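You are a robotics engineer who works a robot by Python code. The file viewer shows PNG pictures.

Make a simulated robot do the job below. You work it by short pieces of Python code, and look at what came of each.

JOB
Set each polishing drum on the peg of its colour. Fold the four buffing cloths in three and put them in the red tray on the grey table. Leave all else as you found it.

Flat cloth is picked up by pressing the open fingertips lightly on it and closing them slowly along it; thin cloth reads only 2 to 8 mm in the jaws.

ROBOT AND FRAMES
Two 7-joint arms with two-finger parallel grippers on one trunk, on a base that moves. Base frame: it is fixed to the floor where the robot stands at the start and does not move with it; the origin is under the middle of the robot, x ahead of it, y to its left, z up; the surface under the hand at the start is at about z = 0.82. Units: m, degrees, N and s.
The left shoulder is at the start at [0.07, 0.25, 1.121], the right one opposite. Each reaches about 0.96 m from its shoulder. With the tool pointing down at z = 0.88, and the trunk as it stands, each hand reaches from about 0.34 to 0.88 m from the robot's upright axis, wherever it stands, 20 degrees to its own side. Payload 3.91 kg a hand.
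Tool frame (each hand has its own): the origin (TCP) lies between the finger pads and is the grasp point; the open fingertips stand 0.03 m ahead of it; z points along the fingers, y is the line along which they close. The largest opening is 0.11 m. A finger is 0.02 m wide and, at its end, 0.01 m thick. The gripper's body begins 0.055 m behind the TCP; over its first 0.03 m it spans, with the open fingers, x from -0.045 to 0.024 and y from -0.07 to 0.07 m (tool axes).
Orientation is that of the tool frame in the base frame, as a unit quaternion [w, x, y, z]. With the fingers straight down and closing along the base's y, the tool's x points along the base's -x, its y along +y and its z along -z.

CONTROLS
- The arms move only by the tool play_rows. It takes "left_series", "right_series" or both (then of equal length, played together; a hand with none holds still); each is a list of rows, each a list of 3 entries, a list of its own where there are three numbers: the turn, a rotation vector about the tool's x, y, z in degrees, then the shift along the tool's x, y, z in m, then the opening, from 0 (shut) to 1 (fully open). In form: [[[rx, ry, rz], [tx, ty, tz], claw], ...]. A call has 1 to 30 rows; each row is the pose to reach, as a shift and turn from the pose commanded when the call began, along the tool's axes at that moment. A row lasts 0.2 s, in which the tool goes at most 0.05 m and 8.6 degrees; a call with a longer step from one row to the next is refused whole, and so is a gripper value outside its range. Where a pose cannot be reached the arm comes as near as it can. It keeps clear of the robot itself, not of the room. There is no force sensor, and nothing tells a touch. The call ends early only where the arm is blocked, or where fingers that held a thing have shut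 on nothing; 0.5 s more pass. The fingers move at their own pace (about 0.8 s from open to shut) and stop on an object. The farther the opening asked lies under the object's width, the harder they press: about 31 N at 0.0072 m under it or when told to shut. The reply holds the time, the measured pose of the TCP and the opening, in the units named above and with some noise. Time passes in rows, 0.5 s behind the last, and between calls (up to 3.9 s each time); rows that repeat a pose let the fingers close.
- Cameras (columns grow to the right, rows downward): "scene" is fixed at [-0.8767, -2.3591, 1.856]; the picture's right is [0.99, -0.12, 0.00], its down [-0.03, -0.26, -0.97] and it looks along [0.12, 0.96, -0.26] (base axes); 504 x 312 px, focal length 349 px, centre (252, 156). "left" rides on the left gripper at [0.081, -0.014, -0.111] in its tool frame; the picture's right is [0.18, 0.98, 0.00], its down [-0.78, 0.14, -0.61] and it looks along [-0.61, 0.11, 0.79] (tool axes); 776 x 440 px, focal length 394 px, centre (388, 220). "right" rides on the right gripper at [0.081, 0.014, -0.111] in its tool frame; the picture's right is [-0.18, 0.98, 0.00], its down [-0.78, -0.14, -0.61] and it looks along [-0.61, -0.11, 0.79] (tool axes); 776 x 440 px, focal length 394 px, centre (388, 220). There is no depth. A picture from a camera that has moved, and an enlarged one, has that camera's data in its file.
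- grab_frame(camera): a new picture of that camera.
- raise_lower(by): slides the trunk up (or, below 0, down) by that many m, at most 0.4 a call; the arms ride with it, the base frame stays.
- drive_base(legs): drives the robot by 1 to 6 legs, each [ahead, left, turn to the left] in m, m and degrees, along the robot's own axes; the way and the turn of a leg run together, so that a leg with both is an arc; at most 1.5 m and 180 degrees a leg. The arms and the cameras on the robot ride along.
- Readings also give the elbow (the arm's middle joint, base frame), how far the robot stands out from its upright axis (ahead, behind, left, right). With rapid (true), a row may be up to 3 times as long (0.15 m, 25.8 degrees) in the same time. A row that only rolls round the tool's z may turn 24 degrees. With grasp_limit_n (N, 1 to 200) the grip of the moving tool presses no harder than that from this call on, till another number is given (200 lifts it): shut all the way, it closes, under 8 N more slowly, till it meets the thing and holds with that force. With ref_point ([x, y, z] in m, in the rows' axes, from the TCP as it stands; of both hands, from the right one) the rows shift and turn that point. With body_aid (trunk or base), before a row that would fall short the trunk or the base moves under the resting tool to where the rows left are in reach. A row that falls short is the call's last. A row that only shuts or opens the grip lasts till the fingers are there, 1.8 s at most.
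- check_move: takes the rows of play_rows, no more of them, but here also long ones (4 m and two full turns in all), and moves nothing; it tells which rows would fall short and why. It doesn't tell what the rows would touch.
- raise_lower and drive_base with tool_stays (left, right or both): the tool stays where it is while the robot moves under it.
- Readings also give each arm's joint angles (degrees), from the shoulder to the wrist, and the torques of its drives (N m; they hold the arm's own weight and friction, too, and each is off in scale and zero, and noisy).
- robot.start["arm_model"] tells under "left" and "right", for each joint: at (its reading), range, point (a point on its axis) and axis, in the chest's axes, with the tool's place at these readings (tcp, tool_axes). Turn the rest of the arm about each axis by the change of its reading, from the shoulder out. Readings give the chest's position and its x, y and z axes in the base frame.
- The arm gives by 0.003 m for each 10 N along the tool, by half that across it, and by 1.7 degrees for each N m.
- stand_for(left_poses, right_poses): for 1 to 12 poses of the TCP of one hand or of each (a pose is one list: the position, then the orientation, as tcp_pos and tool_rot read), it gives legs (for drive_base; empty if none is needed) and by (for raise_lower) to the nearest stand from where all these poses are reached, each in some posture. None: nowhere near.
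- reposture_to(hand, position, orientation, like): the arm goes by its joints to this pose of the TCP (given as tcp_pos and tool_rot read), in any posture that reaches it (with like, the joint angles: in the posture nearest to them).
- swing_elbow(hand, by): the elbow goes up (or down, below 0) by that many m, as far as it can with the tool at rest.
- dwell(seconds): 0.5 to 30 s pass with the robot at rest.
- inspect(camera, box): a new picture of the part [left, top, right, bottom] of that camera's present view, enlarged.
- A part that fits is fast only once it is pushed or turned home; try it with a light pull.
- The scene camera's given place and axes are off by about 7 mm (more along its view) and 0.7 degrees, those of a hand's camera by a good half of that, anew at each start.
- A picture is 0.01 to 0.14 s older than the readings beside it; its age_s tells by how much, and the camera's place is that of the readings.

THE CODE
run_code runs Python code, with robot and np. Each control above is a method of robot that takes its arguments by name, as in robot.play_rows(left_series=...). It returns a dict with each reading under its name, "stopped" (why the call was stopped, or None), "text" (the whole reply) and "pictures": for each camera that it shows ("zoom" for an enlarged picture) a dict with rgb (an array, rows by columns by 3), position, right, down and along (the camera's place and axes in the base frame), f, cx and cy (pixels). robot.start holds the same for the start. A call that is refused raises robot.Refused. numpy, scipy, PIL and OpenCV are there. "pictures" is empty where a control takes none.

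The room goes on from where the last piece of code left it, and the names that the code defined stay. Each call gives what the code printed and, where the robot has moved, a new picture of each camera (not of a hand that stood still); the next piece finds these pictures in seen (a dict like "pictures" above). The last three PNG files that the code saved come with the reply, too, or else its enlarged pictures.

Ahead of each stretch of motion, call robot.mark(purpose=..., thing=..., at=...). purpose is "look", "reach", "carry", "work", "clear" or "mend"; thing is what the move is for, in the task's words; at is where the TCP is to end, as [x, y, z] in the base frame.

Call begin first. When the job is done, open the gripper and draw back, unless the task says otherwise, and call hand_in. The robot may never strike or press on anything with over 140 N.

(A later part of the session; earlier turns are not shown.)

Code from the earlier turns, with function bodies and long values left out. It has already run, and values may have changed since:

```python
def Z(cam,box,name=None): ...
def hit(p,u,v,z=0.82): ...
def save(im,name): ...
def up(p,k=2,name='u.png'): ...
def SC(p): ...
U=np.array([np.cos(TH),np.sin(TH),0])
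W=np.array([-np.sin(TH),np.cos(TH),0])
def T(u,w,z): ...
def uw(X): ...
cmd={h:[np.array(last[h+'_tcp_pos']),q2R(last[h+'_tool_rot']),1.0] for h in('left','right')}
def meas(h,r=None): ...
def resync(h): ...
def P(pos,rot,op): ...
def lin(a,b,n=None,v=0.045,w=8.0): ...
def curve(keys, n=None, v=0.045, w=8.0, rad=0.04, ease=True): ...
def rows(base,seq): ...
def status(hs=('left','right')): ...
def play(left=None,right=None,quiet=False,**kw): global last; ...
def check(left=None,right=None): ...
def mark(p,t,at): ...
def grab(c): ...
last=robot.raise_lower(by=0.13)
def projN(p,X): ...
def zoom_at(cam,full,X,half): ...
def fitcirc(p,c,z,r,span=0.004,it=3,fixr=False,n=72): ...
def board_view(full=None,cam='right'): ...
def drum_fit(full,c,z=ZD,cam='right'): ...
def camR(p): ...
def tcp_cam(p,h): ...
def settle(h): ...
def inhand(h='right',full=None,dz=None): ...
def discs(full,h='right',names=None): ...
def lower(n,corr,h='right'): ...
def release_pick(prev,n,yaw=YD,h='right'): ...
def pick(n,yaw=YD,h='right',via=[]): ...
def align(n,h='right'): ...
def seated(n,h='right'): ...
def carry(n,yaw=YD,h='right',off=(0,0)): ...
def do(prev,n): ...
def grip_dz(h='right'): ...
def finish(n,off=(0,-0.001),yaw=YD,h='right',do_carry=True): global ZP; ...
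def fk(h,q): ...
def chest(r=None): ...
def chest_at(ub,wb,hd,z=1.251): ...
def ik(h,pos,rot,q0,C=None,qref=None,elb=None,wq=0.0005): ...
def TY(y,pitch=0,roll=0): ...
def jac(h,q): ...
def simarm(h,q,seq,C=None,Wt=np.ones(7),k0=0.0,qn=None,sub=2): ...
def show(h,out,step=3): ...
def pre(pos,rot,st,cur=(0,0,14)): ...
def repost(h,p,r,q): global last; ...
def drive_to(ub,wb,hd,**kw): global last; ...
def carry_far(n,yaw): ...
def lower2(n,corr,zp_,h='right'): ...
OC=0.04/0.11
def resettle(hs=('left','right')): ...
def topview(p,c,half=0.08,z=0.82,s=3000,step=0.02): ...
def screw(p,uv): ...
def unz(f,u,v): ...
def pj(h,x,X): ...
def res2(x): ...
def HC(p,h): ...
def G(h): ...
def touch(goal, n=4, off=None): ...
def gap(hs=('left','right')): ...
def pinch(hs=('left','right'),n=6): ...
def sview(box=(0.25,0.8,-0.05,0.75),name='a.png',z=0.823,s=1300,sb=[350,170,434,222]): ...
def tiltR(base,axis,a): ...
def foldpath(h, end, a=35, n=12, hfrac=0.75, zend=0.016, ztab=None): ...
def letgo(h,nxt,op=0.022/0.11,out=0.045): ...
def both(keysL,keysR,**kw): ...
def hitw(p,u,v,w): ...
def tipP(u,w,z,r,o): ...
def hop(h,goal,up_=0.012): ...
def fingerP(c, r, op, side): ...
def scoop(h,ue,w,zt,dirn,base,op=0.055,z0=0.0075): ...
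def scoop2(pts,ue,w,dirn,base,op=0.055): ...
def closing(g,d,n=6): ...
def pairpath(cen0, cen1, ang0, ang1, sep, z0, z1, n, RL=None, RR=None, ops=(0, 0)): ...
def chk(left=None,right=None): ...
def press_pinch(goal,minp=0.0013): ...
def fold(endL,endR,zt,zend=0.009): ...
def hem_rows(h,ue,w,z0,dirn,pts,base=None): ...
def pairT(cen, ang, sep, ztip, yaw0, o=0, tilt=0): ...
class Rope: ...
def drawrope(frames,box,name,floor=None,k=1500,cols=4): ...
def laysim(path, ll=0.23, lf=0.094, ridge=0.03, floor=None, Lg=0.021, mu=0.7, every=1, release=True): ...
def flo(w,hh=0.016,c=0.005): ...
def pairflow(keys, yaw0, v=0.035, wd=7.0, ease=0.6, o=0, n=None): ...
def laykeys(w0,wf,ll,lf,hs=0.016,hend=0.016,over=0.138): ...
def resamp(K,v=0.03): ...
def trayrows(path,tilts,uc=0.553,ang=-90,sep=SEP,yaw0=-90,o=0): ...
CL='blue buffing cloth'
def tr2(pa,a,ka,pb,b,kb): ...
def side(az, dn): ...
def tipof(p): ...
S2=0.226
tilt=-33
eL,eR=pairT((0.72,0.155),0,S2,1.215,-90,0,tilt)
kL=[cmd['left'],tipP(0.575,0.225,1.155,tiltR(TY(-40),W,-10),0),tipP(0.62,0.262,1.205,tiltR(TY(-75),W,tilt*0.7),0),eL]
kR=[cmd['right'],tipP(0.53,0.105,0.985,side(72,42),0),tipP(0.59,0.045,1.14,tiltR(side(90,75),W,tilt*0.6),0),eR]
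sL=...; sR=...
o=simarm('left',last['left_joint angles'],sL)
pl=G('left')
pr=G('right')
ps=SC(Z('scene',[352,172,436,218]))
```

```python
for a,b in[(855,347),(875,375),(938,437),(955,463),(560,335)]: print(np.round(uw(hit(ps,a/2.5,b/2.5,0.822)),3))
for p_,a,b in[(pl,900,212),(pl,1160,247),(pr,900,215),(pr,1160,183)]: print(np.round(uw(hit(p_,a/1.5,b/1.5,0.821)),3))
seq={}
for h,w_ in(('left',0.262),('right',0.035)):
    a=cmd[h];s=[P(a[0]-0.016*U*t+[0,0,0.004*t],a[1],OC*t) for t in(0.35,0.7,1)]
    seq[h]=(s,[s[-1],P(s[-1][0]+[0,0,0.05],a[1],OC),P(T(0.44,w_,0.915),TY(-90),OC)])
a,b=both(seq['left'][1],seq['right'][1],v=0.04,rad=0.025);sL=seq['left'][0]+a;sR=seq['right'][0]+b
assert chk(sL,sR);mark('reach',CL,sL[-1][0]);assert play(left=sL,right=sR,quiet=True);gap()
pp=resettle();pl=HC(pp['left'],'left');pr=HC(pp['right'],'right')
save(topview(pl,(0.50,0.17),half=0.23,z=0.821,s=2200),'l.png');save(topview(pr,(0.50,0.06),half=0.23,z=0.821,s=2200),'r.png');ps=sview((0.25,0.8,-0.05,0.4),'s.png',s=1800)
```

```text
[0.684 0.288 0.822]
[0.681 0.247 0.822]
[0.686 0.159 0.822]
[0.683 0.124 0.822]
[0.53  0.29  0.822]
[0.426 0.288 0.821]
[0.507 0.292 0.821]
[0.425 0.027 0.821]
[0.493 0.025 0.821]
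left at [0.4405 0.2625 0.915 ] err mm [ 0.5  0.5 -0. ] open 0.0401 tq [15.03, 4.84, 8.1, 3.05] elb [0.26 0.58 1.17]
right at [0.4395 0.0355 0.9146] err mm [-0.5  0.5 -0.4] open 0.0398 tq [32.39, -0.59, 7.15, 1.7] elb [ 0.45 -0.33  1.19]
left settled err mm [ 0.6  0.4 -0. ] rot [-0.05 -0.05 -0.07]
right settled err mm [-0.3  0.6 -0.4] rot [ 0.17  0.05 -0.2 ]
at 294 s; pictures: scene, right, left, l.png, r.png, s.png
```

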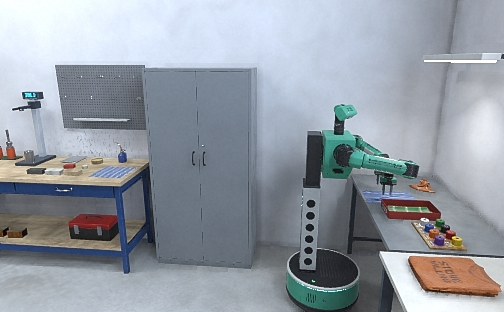

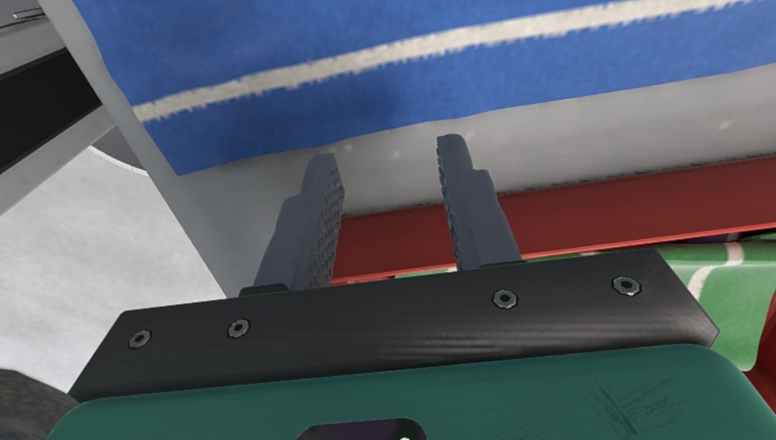

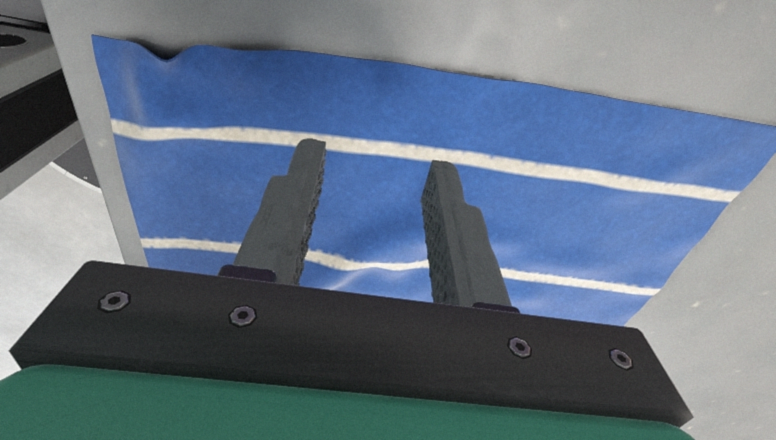

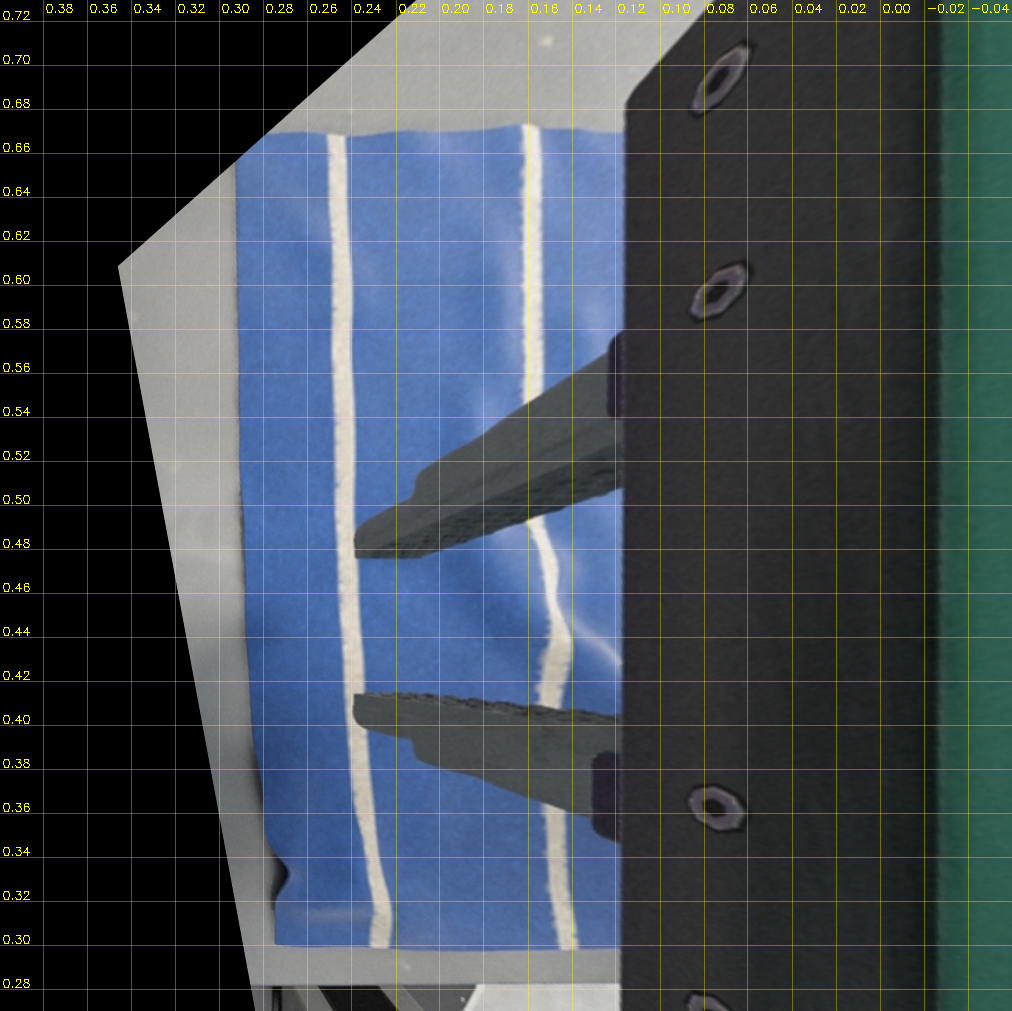

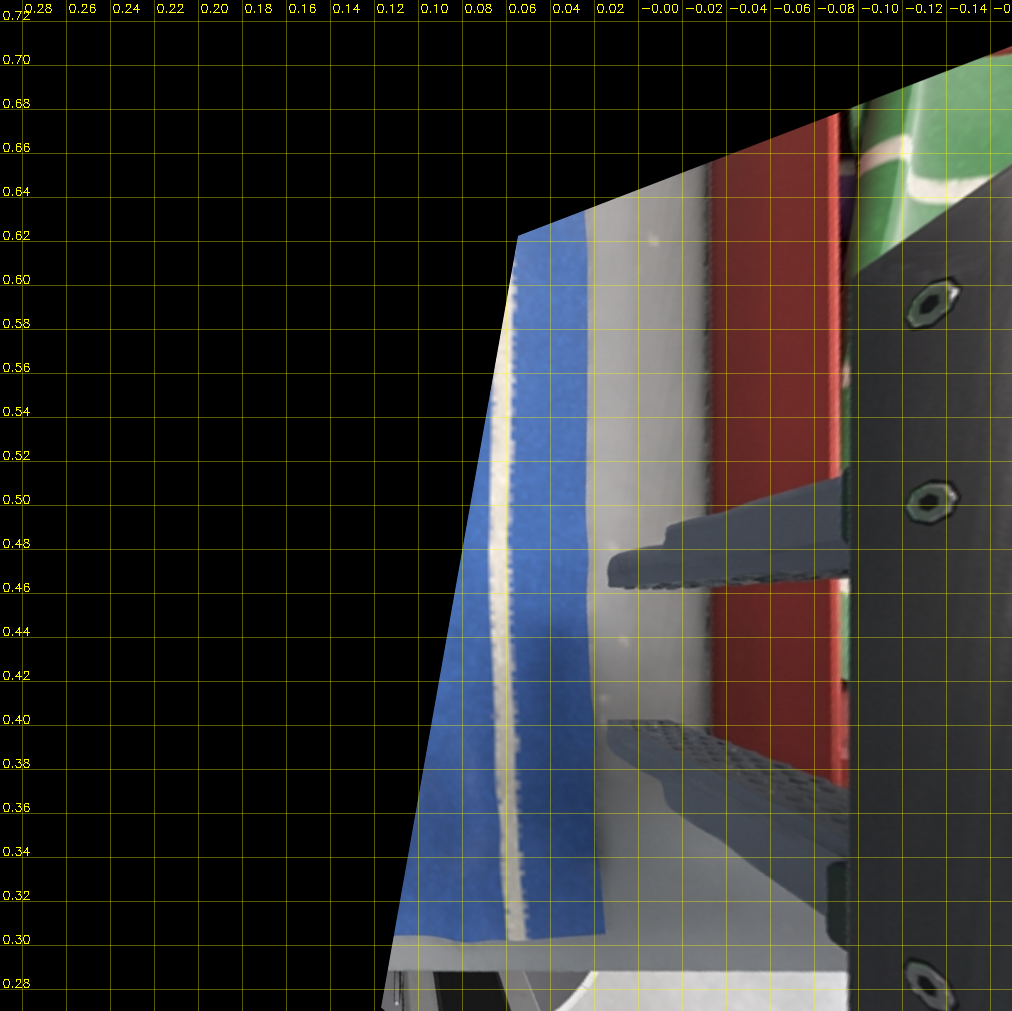

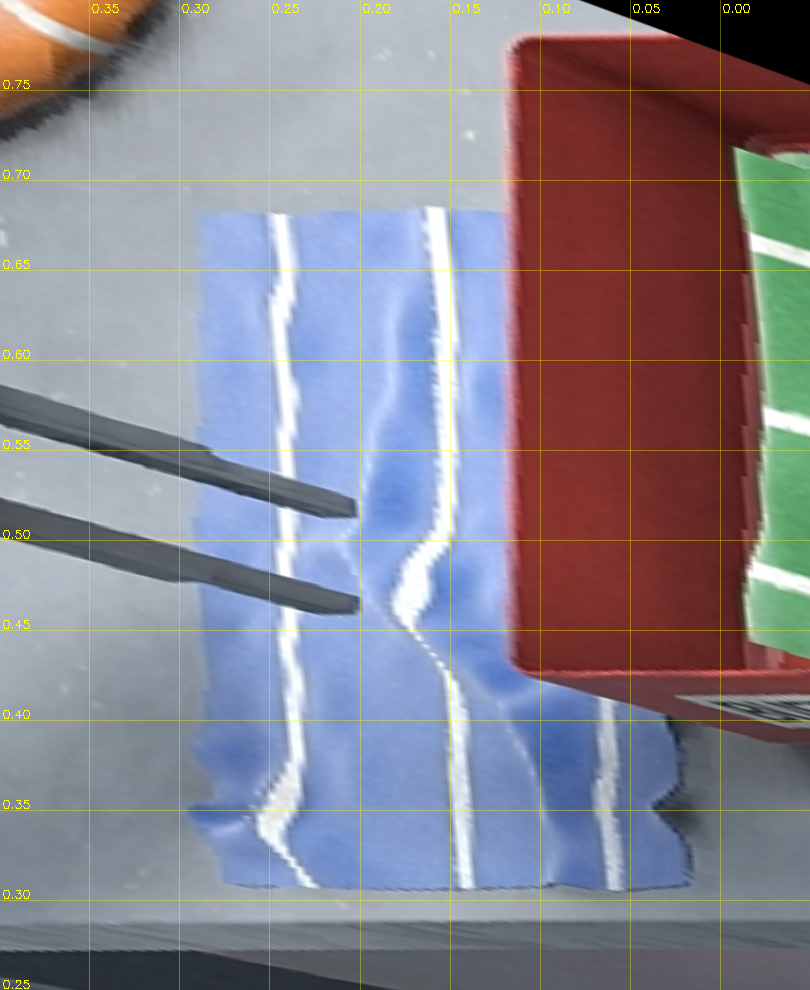

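```python
gL=P(T(0.414,0.270,0.8458),TY(-90),OC);gR=P(T(0.420,0.040,0.8462),TY(-90),OC)
mark('reach',CL,gL[0])
zt=press_pinch({'left':gL,'right':gR})
pl=G('left');pr=G('right');up(pl,1.5,'l.png');up(pr,1.5,'r.png')
```

```text
left at [0.4135 0.2692 0.8482] err mm [-0.5 -0.8  2.4] open 0.0401 tq [10.55, 5.37, 5.46, 3.81] elb [0.24 0.58 1.15]
right at [0.4201 0.0399 0.8494] err mm [ 0.1 -0.1  3.2] open 0.0398 tq [26.05, -1.51, 4.85, 1.51] elb [ 0.45 -0.31  1.15]
left at [0.414  0.2695 0.8481] err mm [-0.  -0.5  2.3] open 0.0058 tq [11.07, 7.16, 5.44, 2.51] elb [0.24 0.58 1.15]
right at [0.42   0.0403 0.8494] err mm [0.  0.3 3.2] open 0.0067 tq [26.51, -0.82, 4.58, 1.54] elb [ 0.45 -0.31  1.16]
at 302 s; pictures: scene, right, left, l.png, r.png
```

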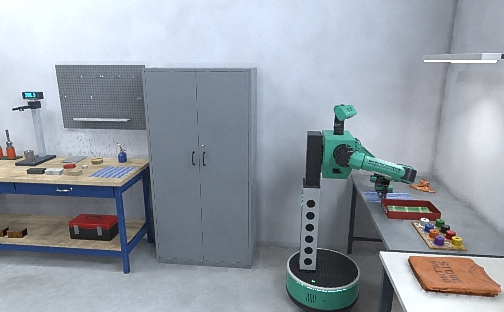

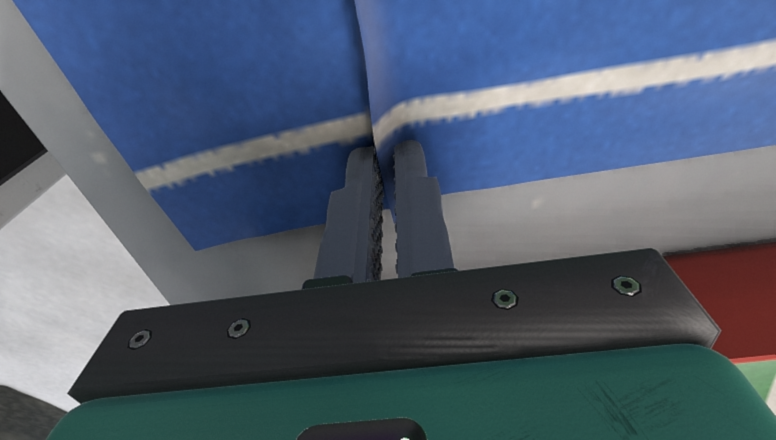

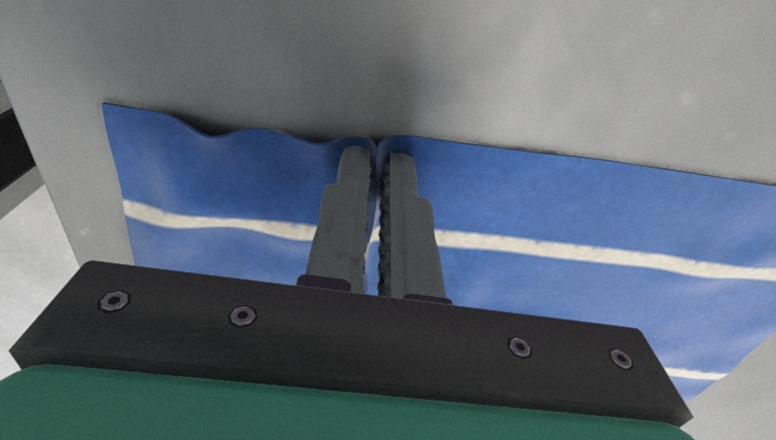

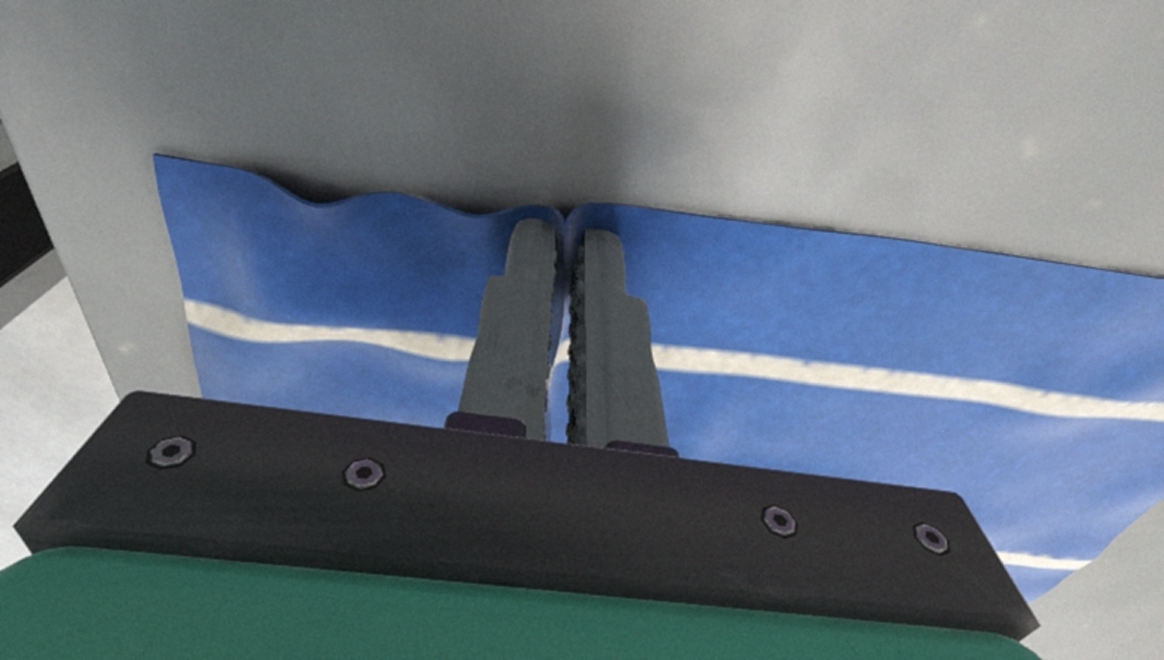

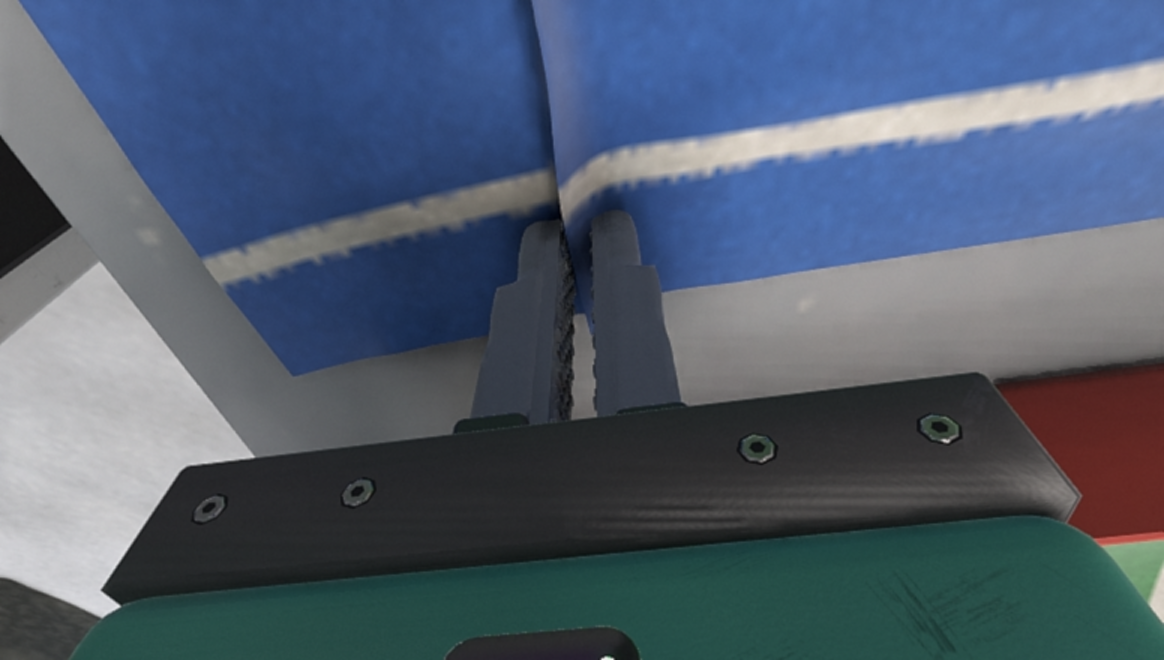

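```python
print(np.round(uw(hit(pl,155/1.5,154/1.5,0.821)),3),np.round(uw(hit(pr,293/1.5,376/1.5,0.821)),3))
up(Z('left',[320,110,440,190]),1.2,'l.png');up(Z('right',[330,100,450,230]),1.2,'r.png');ps=SC(Z('scene',[362,182,422,212]));up(ps,2.5,'s.png')
```

```text
[0.315 0.282 0.821] [0.321 0.012 0.821]
at 302 s; pictures: l.png, r.png, s.png
```

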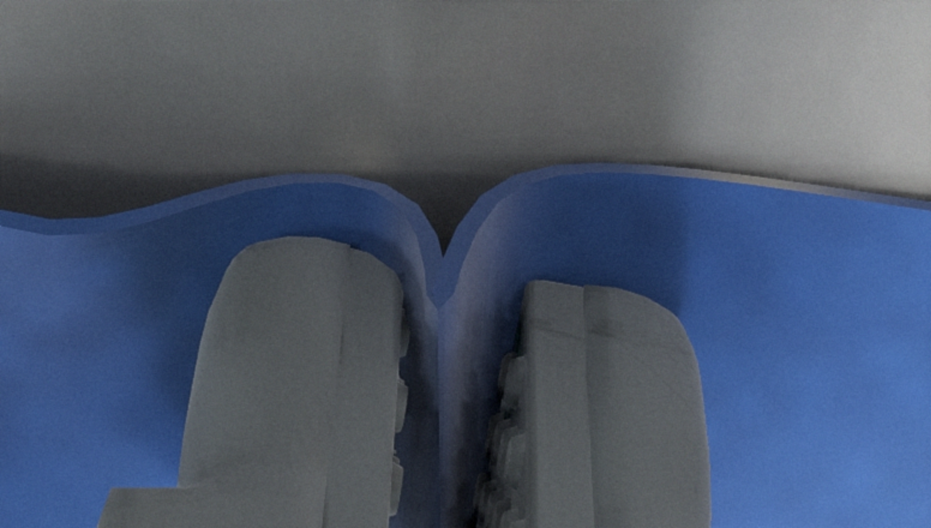

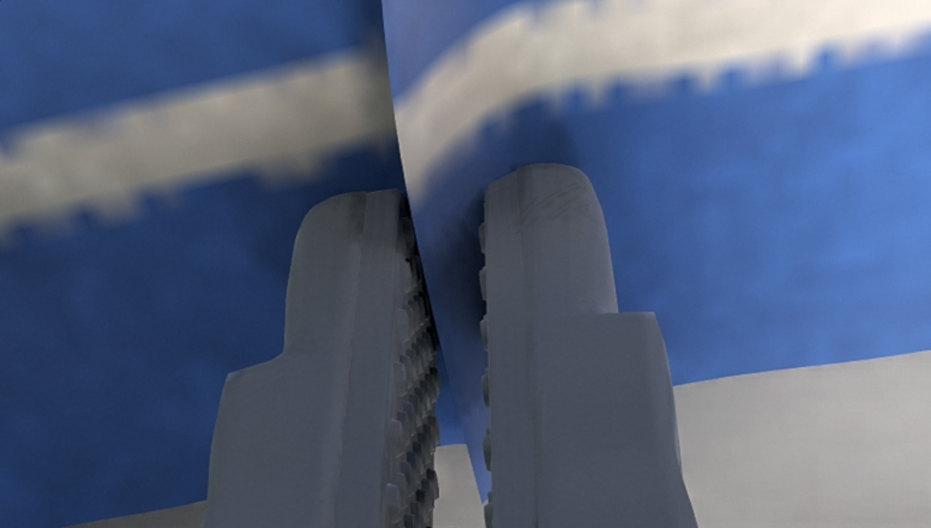

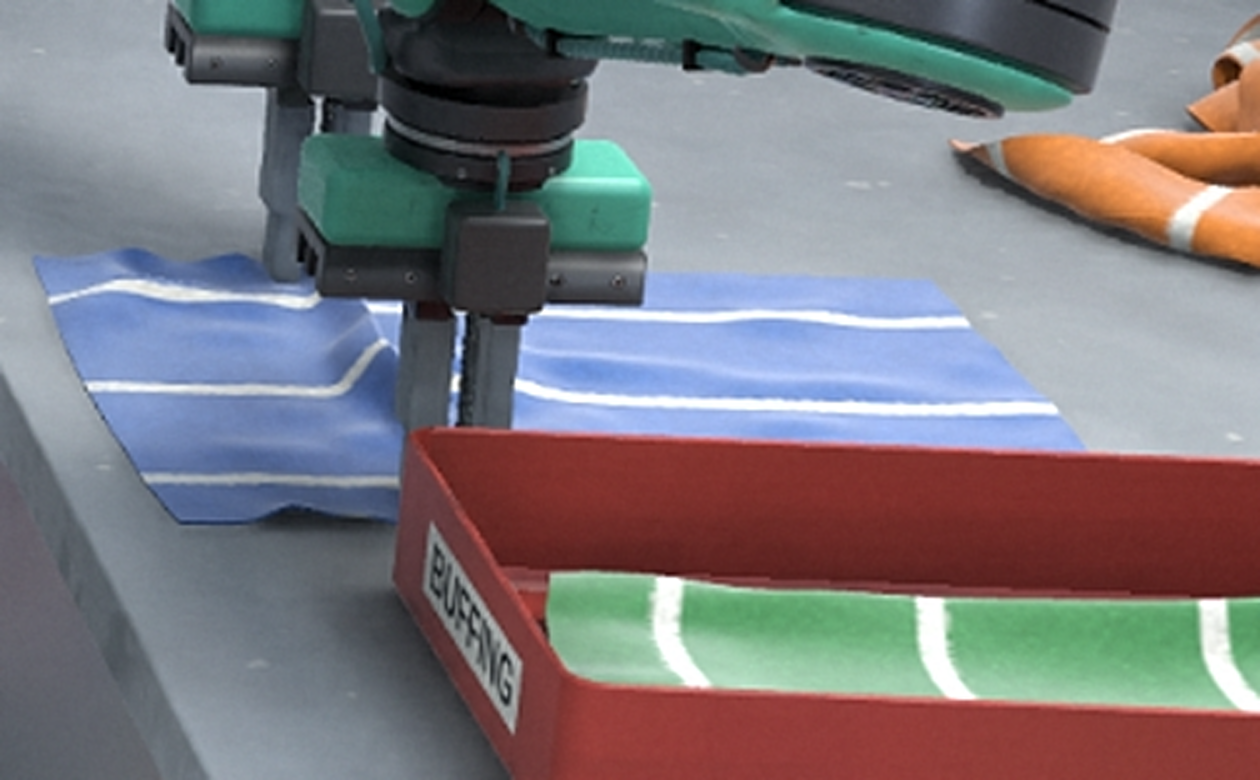

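```python
print(np.round(uw(hit(ps,932/2.5,281/2.5,0.822)),3))
SEP=0.230
cmd['left'][2]=0;cmd['right'][2]=0
a0=np.degrees(np.arctan2(0.006,0.23))
sL,sR=pairflow([(0.417,0.155,0.818,0,SEP),(0.418,0.155,0.84,0,SEP),(0.44,0.155,0.91,0,SEP),(0.465,0.15,0.975,0,SEP)],-90,v=0.03)
# keep the 6 mm offset between the two arms' frames
for s_,d in((sL,-0.003),(sR,0.003)):
    for p in s_: p[0]=p[0]+d*U
mark('work',CL,sL[-1][0]);assert play(left=sL,right=sR,quiet=True);gap()
pl=G('left');pr=G('right');up(pl,1.5,'l.png');up(pr,1.5,'r.png');up(Z('scene',[360,165,430,210]),2,'s.png')
```

```text
[0.665 0.294 0.822]
left at [0.4619 0.2648 1.005 ] err mm [-0.1 -0.2  0. ] open 0.0023 tq [15.97, 2.99, 8.51, 1.42] elb [0.27 0.58 1.21]
right at [0.4674 0.0353 1.005 ] err mm [-0.6  0.3  0. ] open 0.0022 tq [33.3, -0.45, 7.99, -0.33] elb [ 0.46 -0.33  1.25]
at 306 s; pictures: scene, right, left, l.png, r.png, s.png
```

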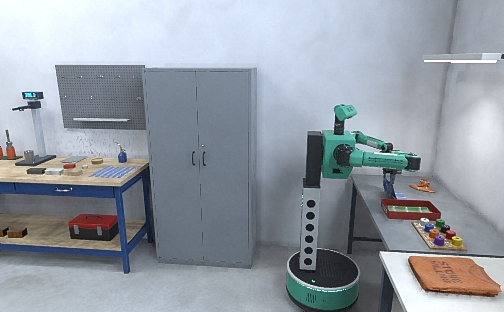

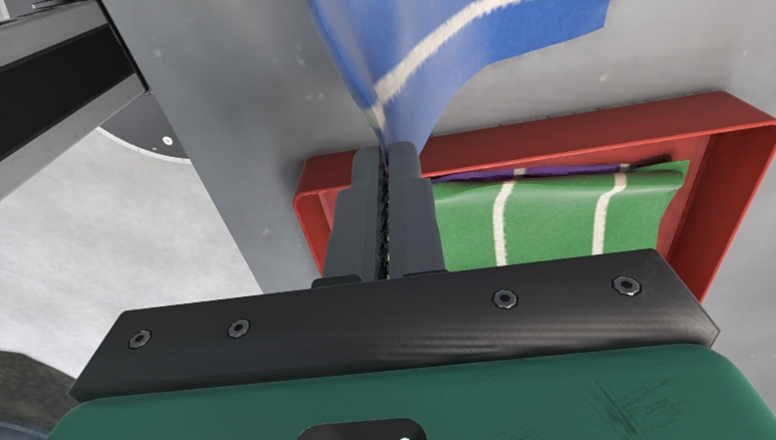

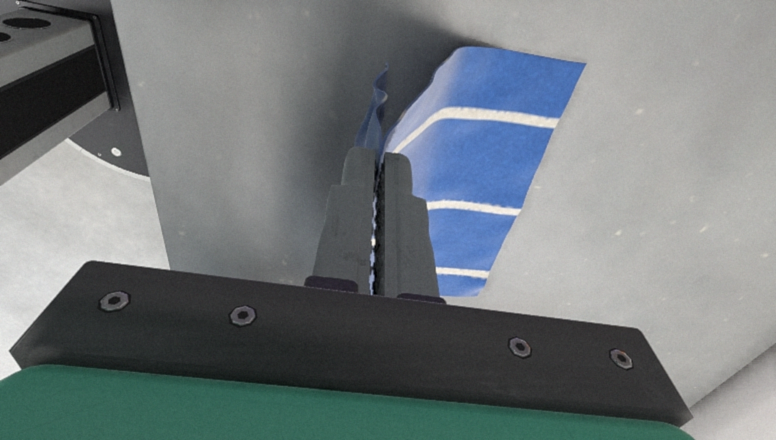

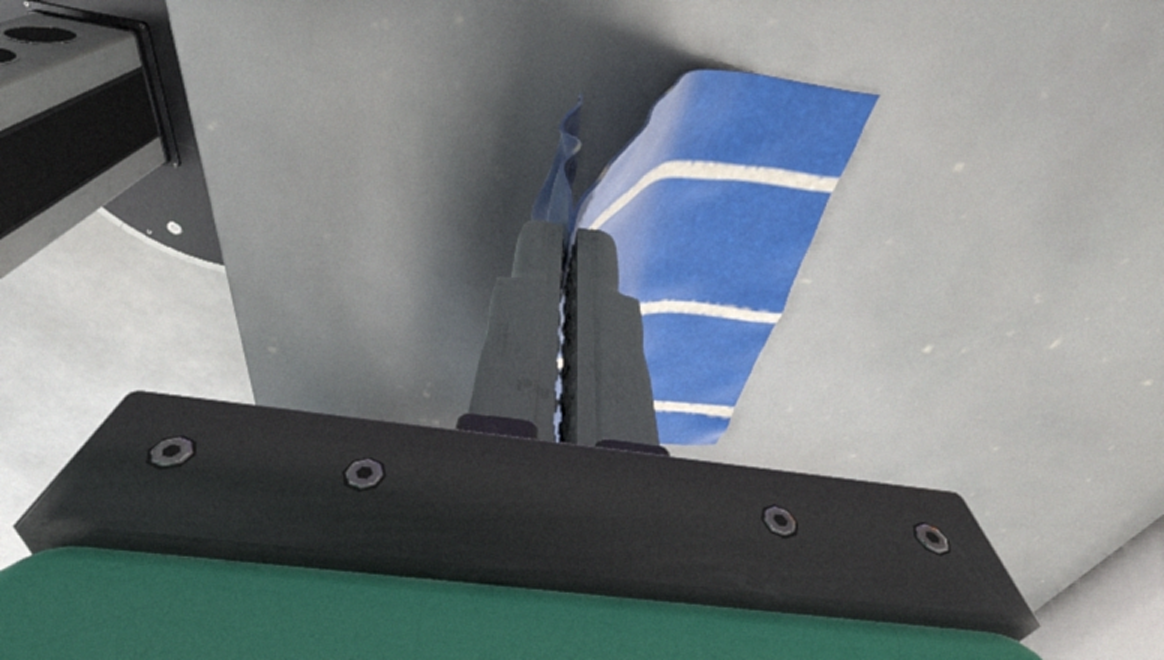

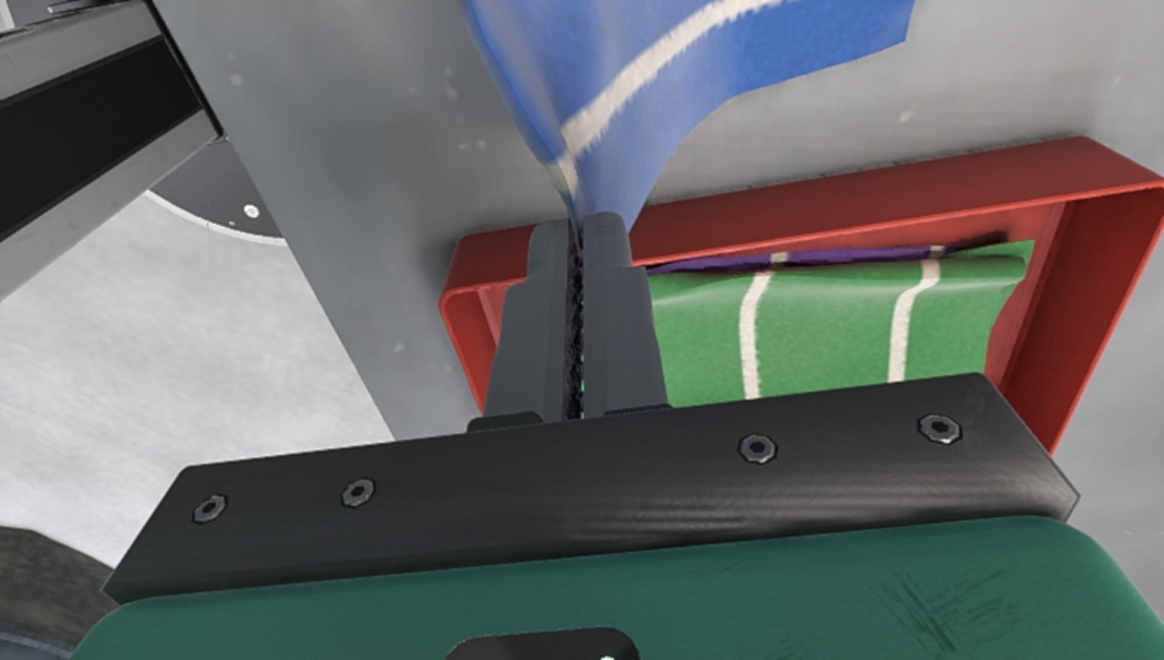

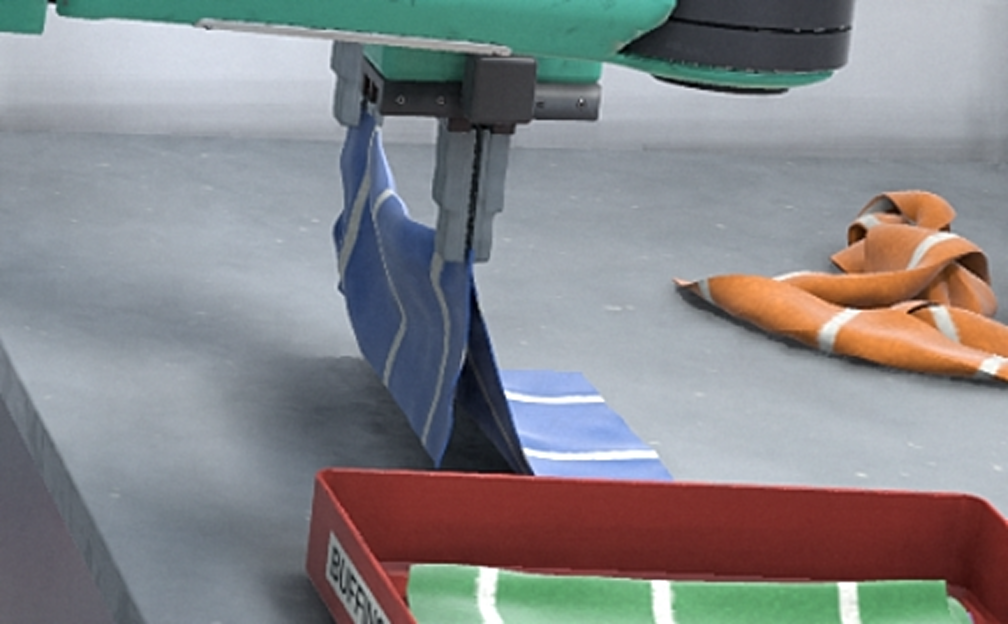

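```python
SEP=0.234
sL,sR=pairflow([(0.465,0.15,0.975,0,0.230),(0.485,0.148,1.07,-5,0.233),(0.50,0.125,1.135,-30,SEP),(0.535,0.05,1.142,-70,SEP),(0.552,-0.03,1.142,-88,SEP),(0.553,-0.075,1.138,-90,SEP)],-90,v=0.04)
print(len(sL));assert chk(sL,sR)
mark('carry',CL,sL[-1][0]);assert play(left=sL,right=sR,quiet=True);gap()
pl=G('left');pr=G('right');up(pl,1.5,'l.png');up(pr,1.5,'r.png');ps=SC(Z('scene',[365,160,455,225]));up(ps,2,'s.png')
```

```text
18
left at [ 0.6697 -0.075   1.1685] err mm [-0.3  0.   0.5] open 0.0023 tq [28.85, 2.48, 8.47, -0.31] elb [0.46 0.23 1.3 ]
right at [ 0.4354 -0.0761  1.1678] err mm [-0.6 -1.1 -0.2] open 0.0022 tq [29.67, -1.25, 6.7, -2.22] elb [ 0.4  -0.44  1.37]
at 312 s; pictures: scene, right, left, l.png, r.png, s.png
```

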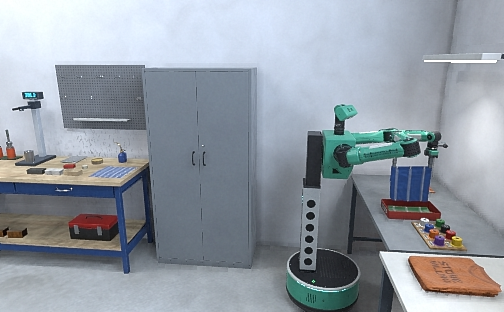

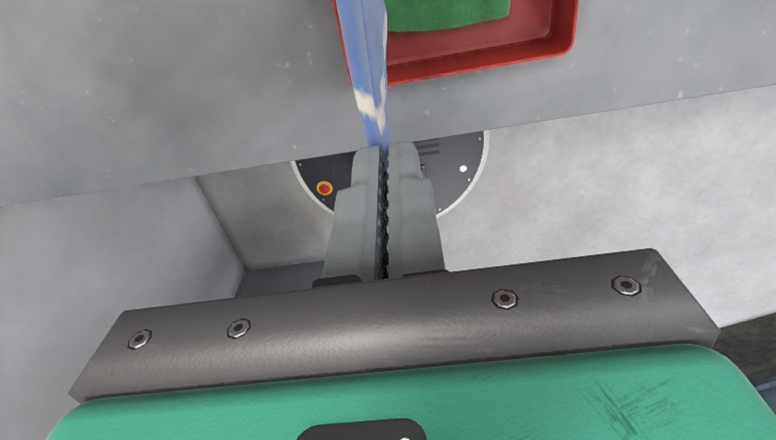

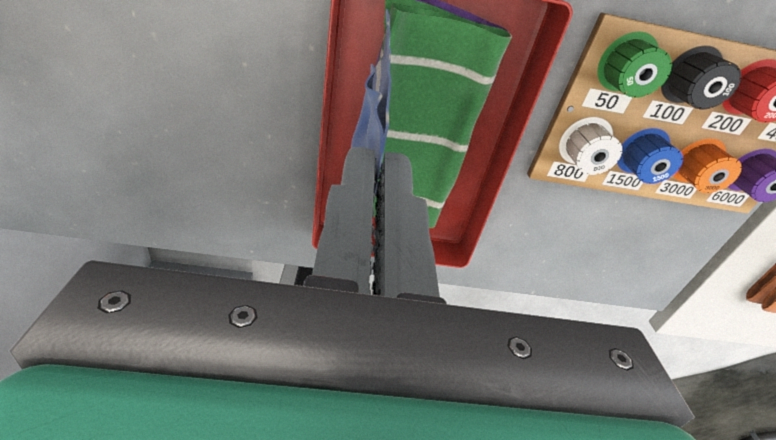

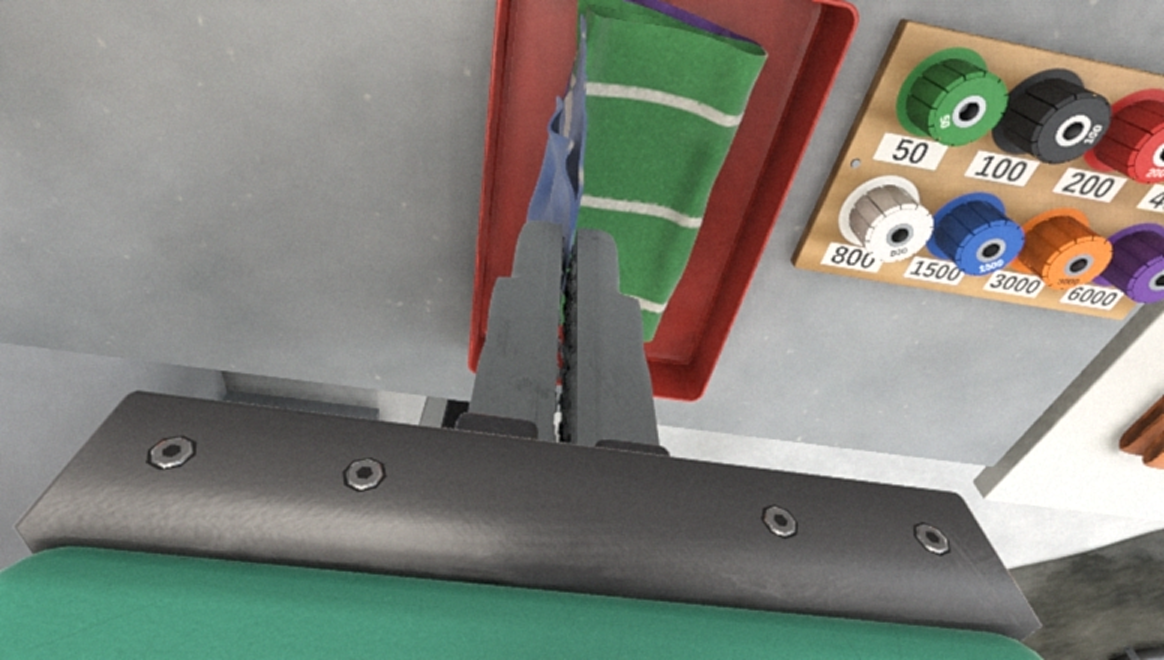

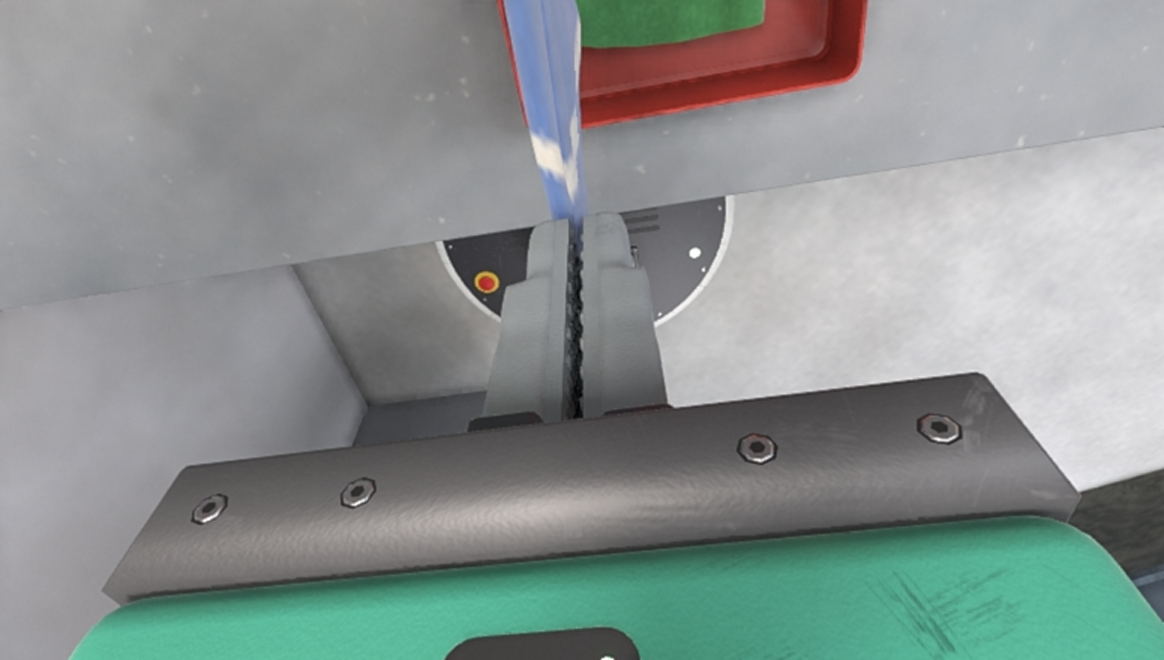

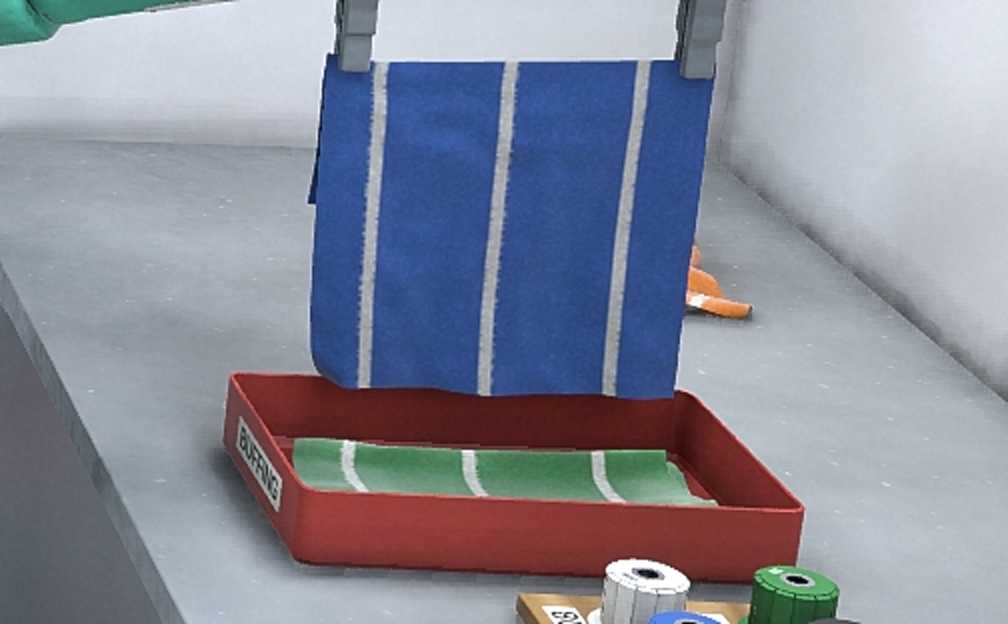

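```python
for nm,(a,b),w_ in[('tipR',(353,71),-0.088),('tipL',(696,78),-0.088),('bl',(364,388),-0.075),('bm',(485,396),-0.075),('br',(673,398),-0.075),('flap',(310,203),-0.07),('top',(500,61),-0.075),('g+w',(470,450),-0.088)]:
    print(nm,np.round(uw(hitw(ps,a/2,b/2,w_)),3))
up(Z('scene',[382,188,412,210]),2,'s.png');up(Z('right',[300,0,460,150]),1.2,'r.png');up(Z('left',[320,0,440,160]),1.2,'l.png')
```

```text
tipR [ 0.436 -0.088  1.14 ]
tipL [ 0.672 -0.088  1.142]
bl [ 0.472 -0.075  0.89 ]
bm [ 0.559 -0.075  0.888]
br [ 0.692 -0.075  0.892]
flap [ 0.421 -0.07   1.032]
top [ 0.541 -0.075  1.147]
g+w [ 0.549 -0.088  0.849]
at 312 s; pictures: s.png, r.png, l.png
```

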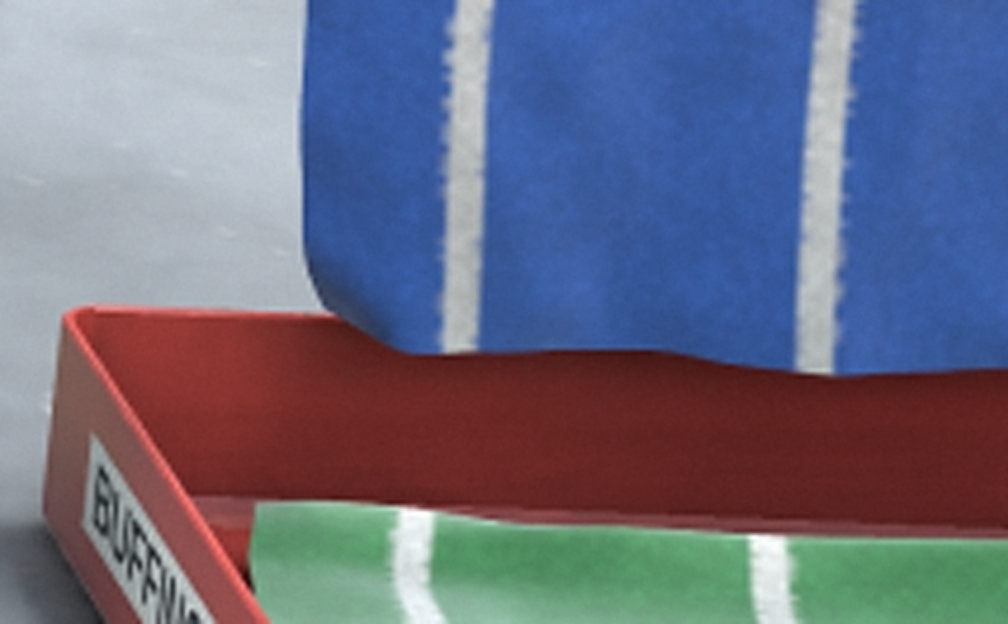

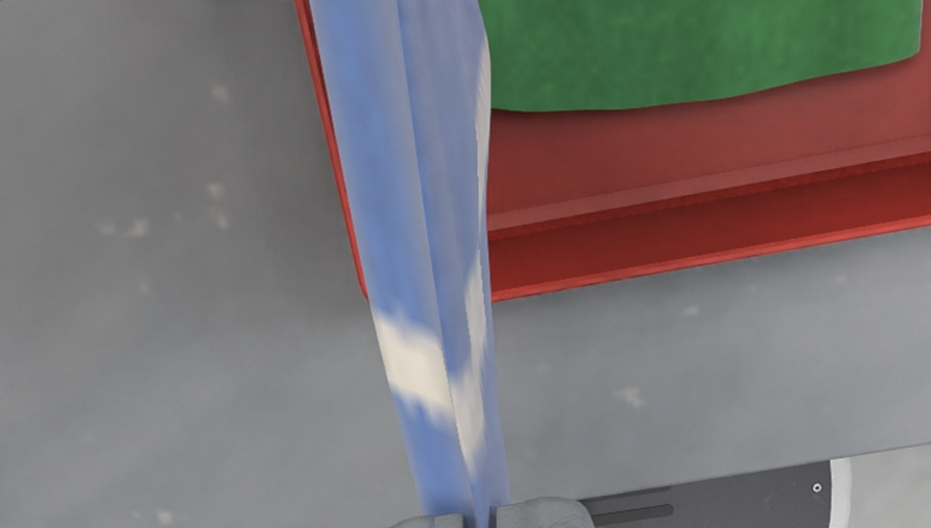

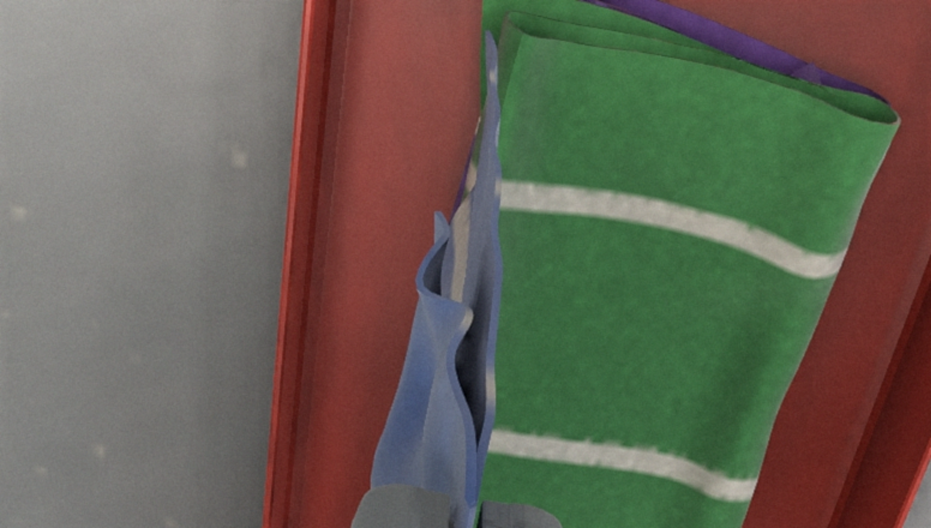

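```python
def flo2(w,hh=0.026,c=0.012): return flo(np.asarray(w)+0.004,hh,c)
def laykeys(w0,wf,ll,lf,hs,hend,over=0.132):
    H=ll+hs
    return [(w0+0.004,H+0.018),(w0,H+0.002),(w0-0.022,H-0.012),(w0-0.058,H-0.04),(w0-0.098,H-0.078),(w0-over+0.006,H-over+0.022),(w0-over,H-over+0.004),(w0-over+0.014,H-over-0.014),(w0-over+0.042,H-over-0.03),(wf-0.05,hend+0.056),(wf-0.015,hend+0.019),(wf,hend)]
path=resamp([(-0.075,0.317)]+laykeys(-0.082,-0.084,0.251,0.109,0.026,0.024),0.025);print(len(path));print(np.round(path,3).tolist())
fin=[]
for ll,lf,mu,Lg,hh in[(0.251,0.109,0.7,0.019,0.026),(0.251,0.109,0.35,0.019,0.026),(0.251,0.109,1.2,0.019,0.026),(0.251,0.116,0.7,0.019,0.026),(0.245,0.109,0.7,0.019,0.026),(0.258,0.109,0.7,0.019,0.026),(0.251,0.109,0.7,0.015,0.018),(0.251,0.109,0.7,0.024,0.022)]:
    f_=lambda w:flo2(w,hh)
    fr=laysim(list(path)+[path[-1]],ll,lf,0.009,floor=f_,Lg=Lg,mu=mu);X=fr[-1];fin+=[fr[-6],fr[-2],X]
    print((ll,lf,mu,Lg,hh),'edge %.3f flap %.3f crease2 %.3f crease1 %.3f'%(X[0,0],X[-1,0],X[:,0].min(),X[14:,0].max()))
drawrope(fin,(-0.25,-0.04,-0.005,0.1),'sim.png',flo2,k=1200,cols=6)
```

```text
19
[[-0.075, 0.317], [-0.076, 0.305], [-0.081, 0.281], [-0.1, 0.267], [-0.12, 0.254], [-0.138, 0.238], [-0.156, 0.222], [-0.174, 0.206], [-0.191, 0.188], [-0.206, 0.17], [-0.214, 0.148], [-0.198, 0.129], [-0.177, 0.118], [-0.158, 0.103], [-0.14, 0.086], [-0.123, 0.069], [-0.107, 0.052], [-0.091, 0.034], [-0.084, 0.024]]
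(0.251, 0.109, 0.7, 0.019, 0.026) edge -0.070 flap -0.187 crease2 -0.190 crease1 -0.081
(0.251, 0.109, 0.35, 0.019, 0.026) edge -0.082 flap -0.188 crease2 -0.201 crease1 -0.085
(0.251, 0.109, 1.2, 0.019, 0.026) edge -0.078 flap -0.187 crease2 -0.195 crease1 -0.089
(0.251, 0.116, 0.7, 0.019, 0.026) edge -0.065 flap -0.169 crease2 -0.177 crease1 -0.073
(0.245, 0.109, 0.7, 0.019, 0.026) edge -0.082 flap -0.188 crease2 -0.198 crease1 -0.085
(0.258, 0.109, 0.7, 0.019, 0.026) edge -0.066 flap -0.187 crease2 -0.194 crease1 -0.089
(0.251, 0.109, 0.7, 0.015, 0.018) edge -0.084 flap -0.190 crease2 -0.207 crease1 -0.080
(0.251, 0.109, 0.7, 0.024, 0.022) edge -0.074 flap -0.190 crease2 -0.201 crease1 -0.089
at 312 s; pictures: sim.png
```

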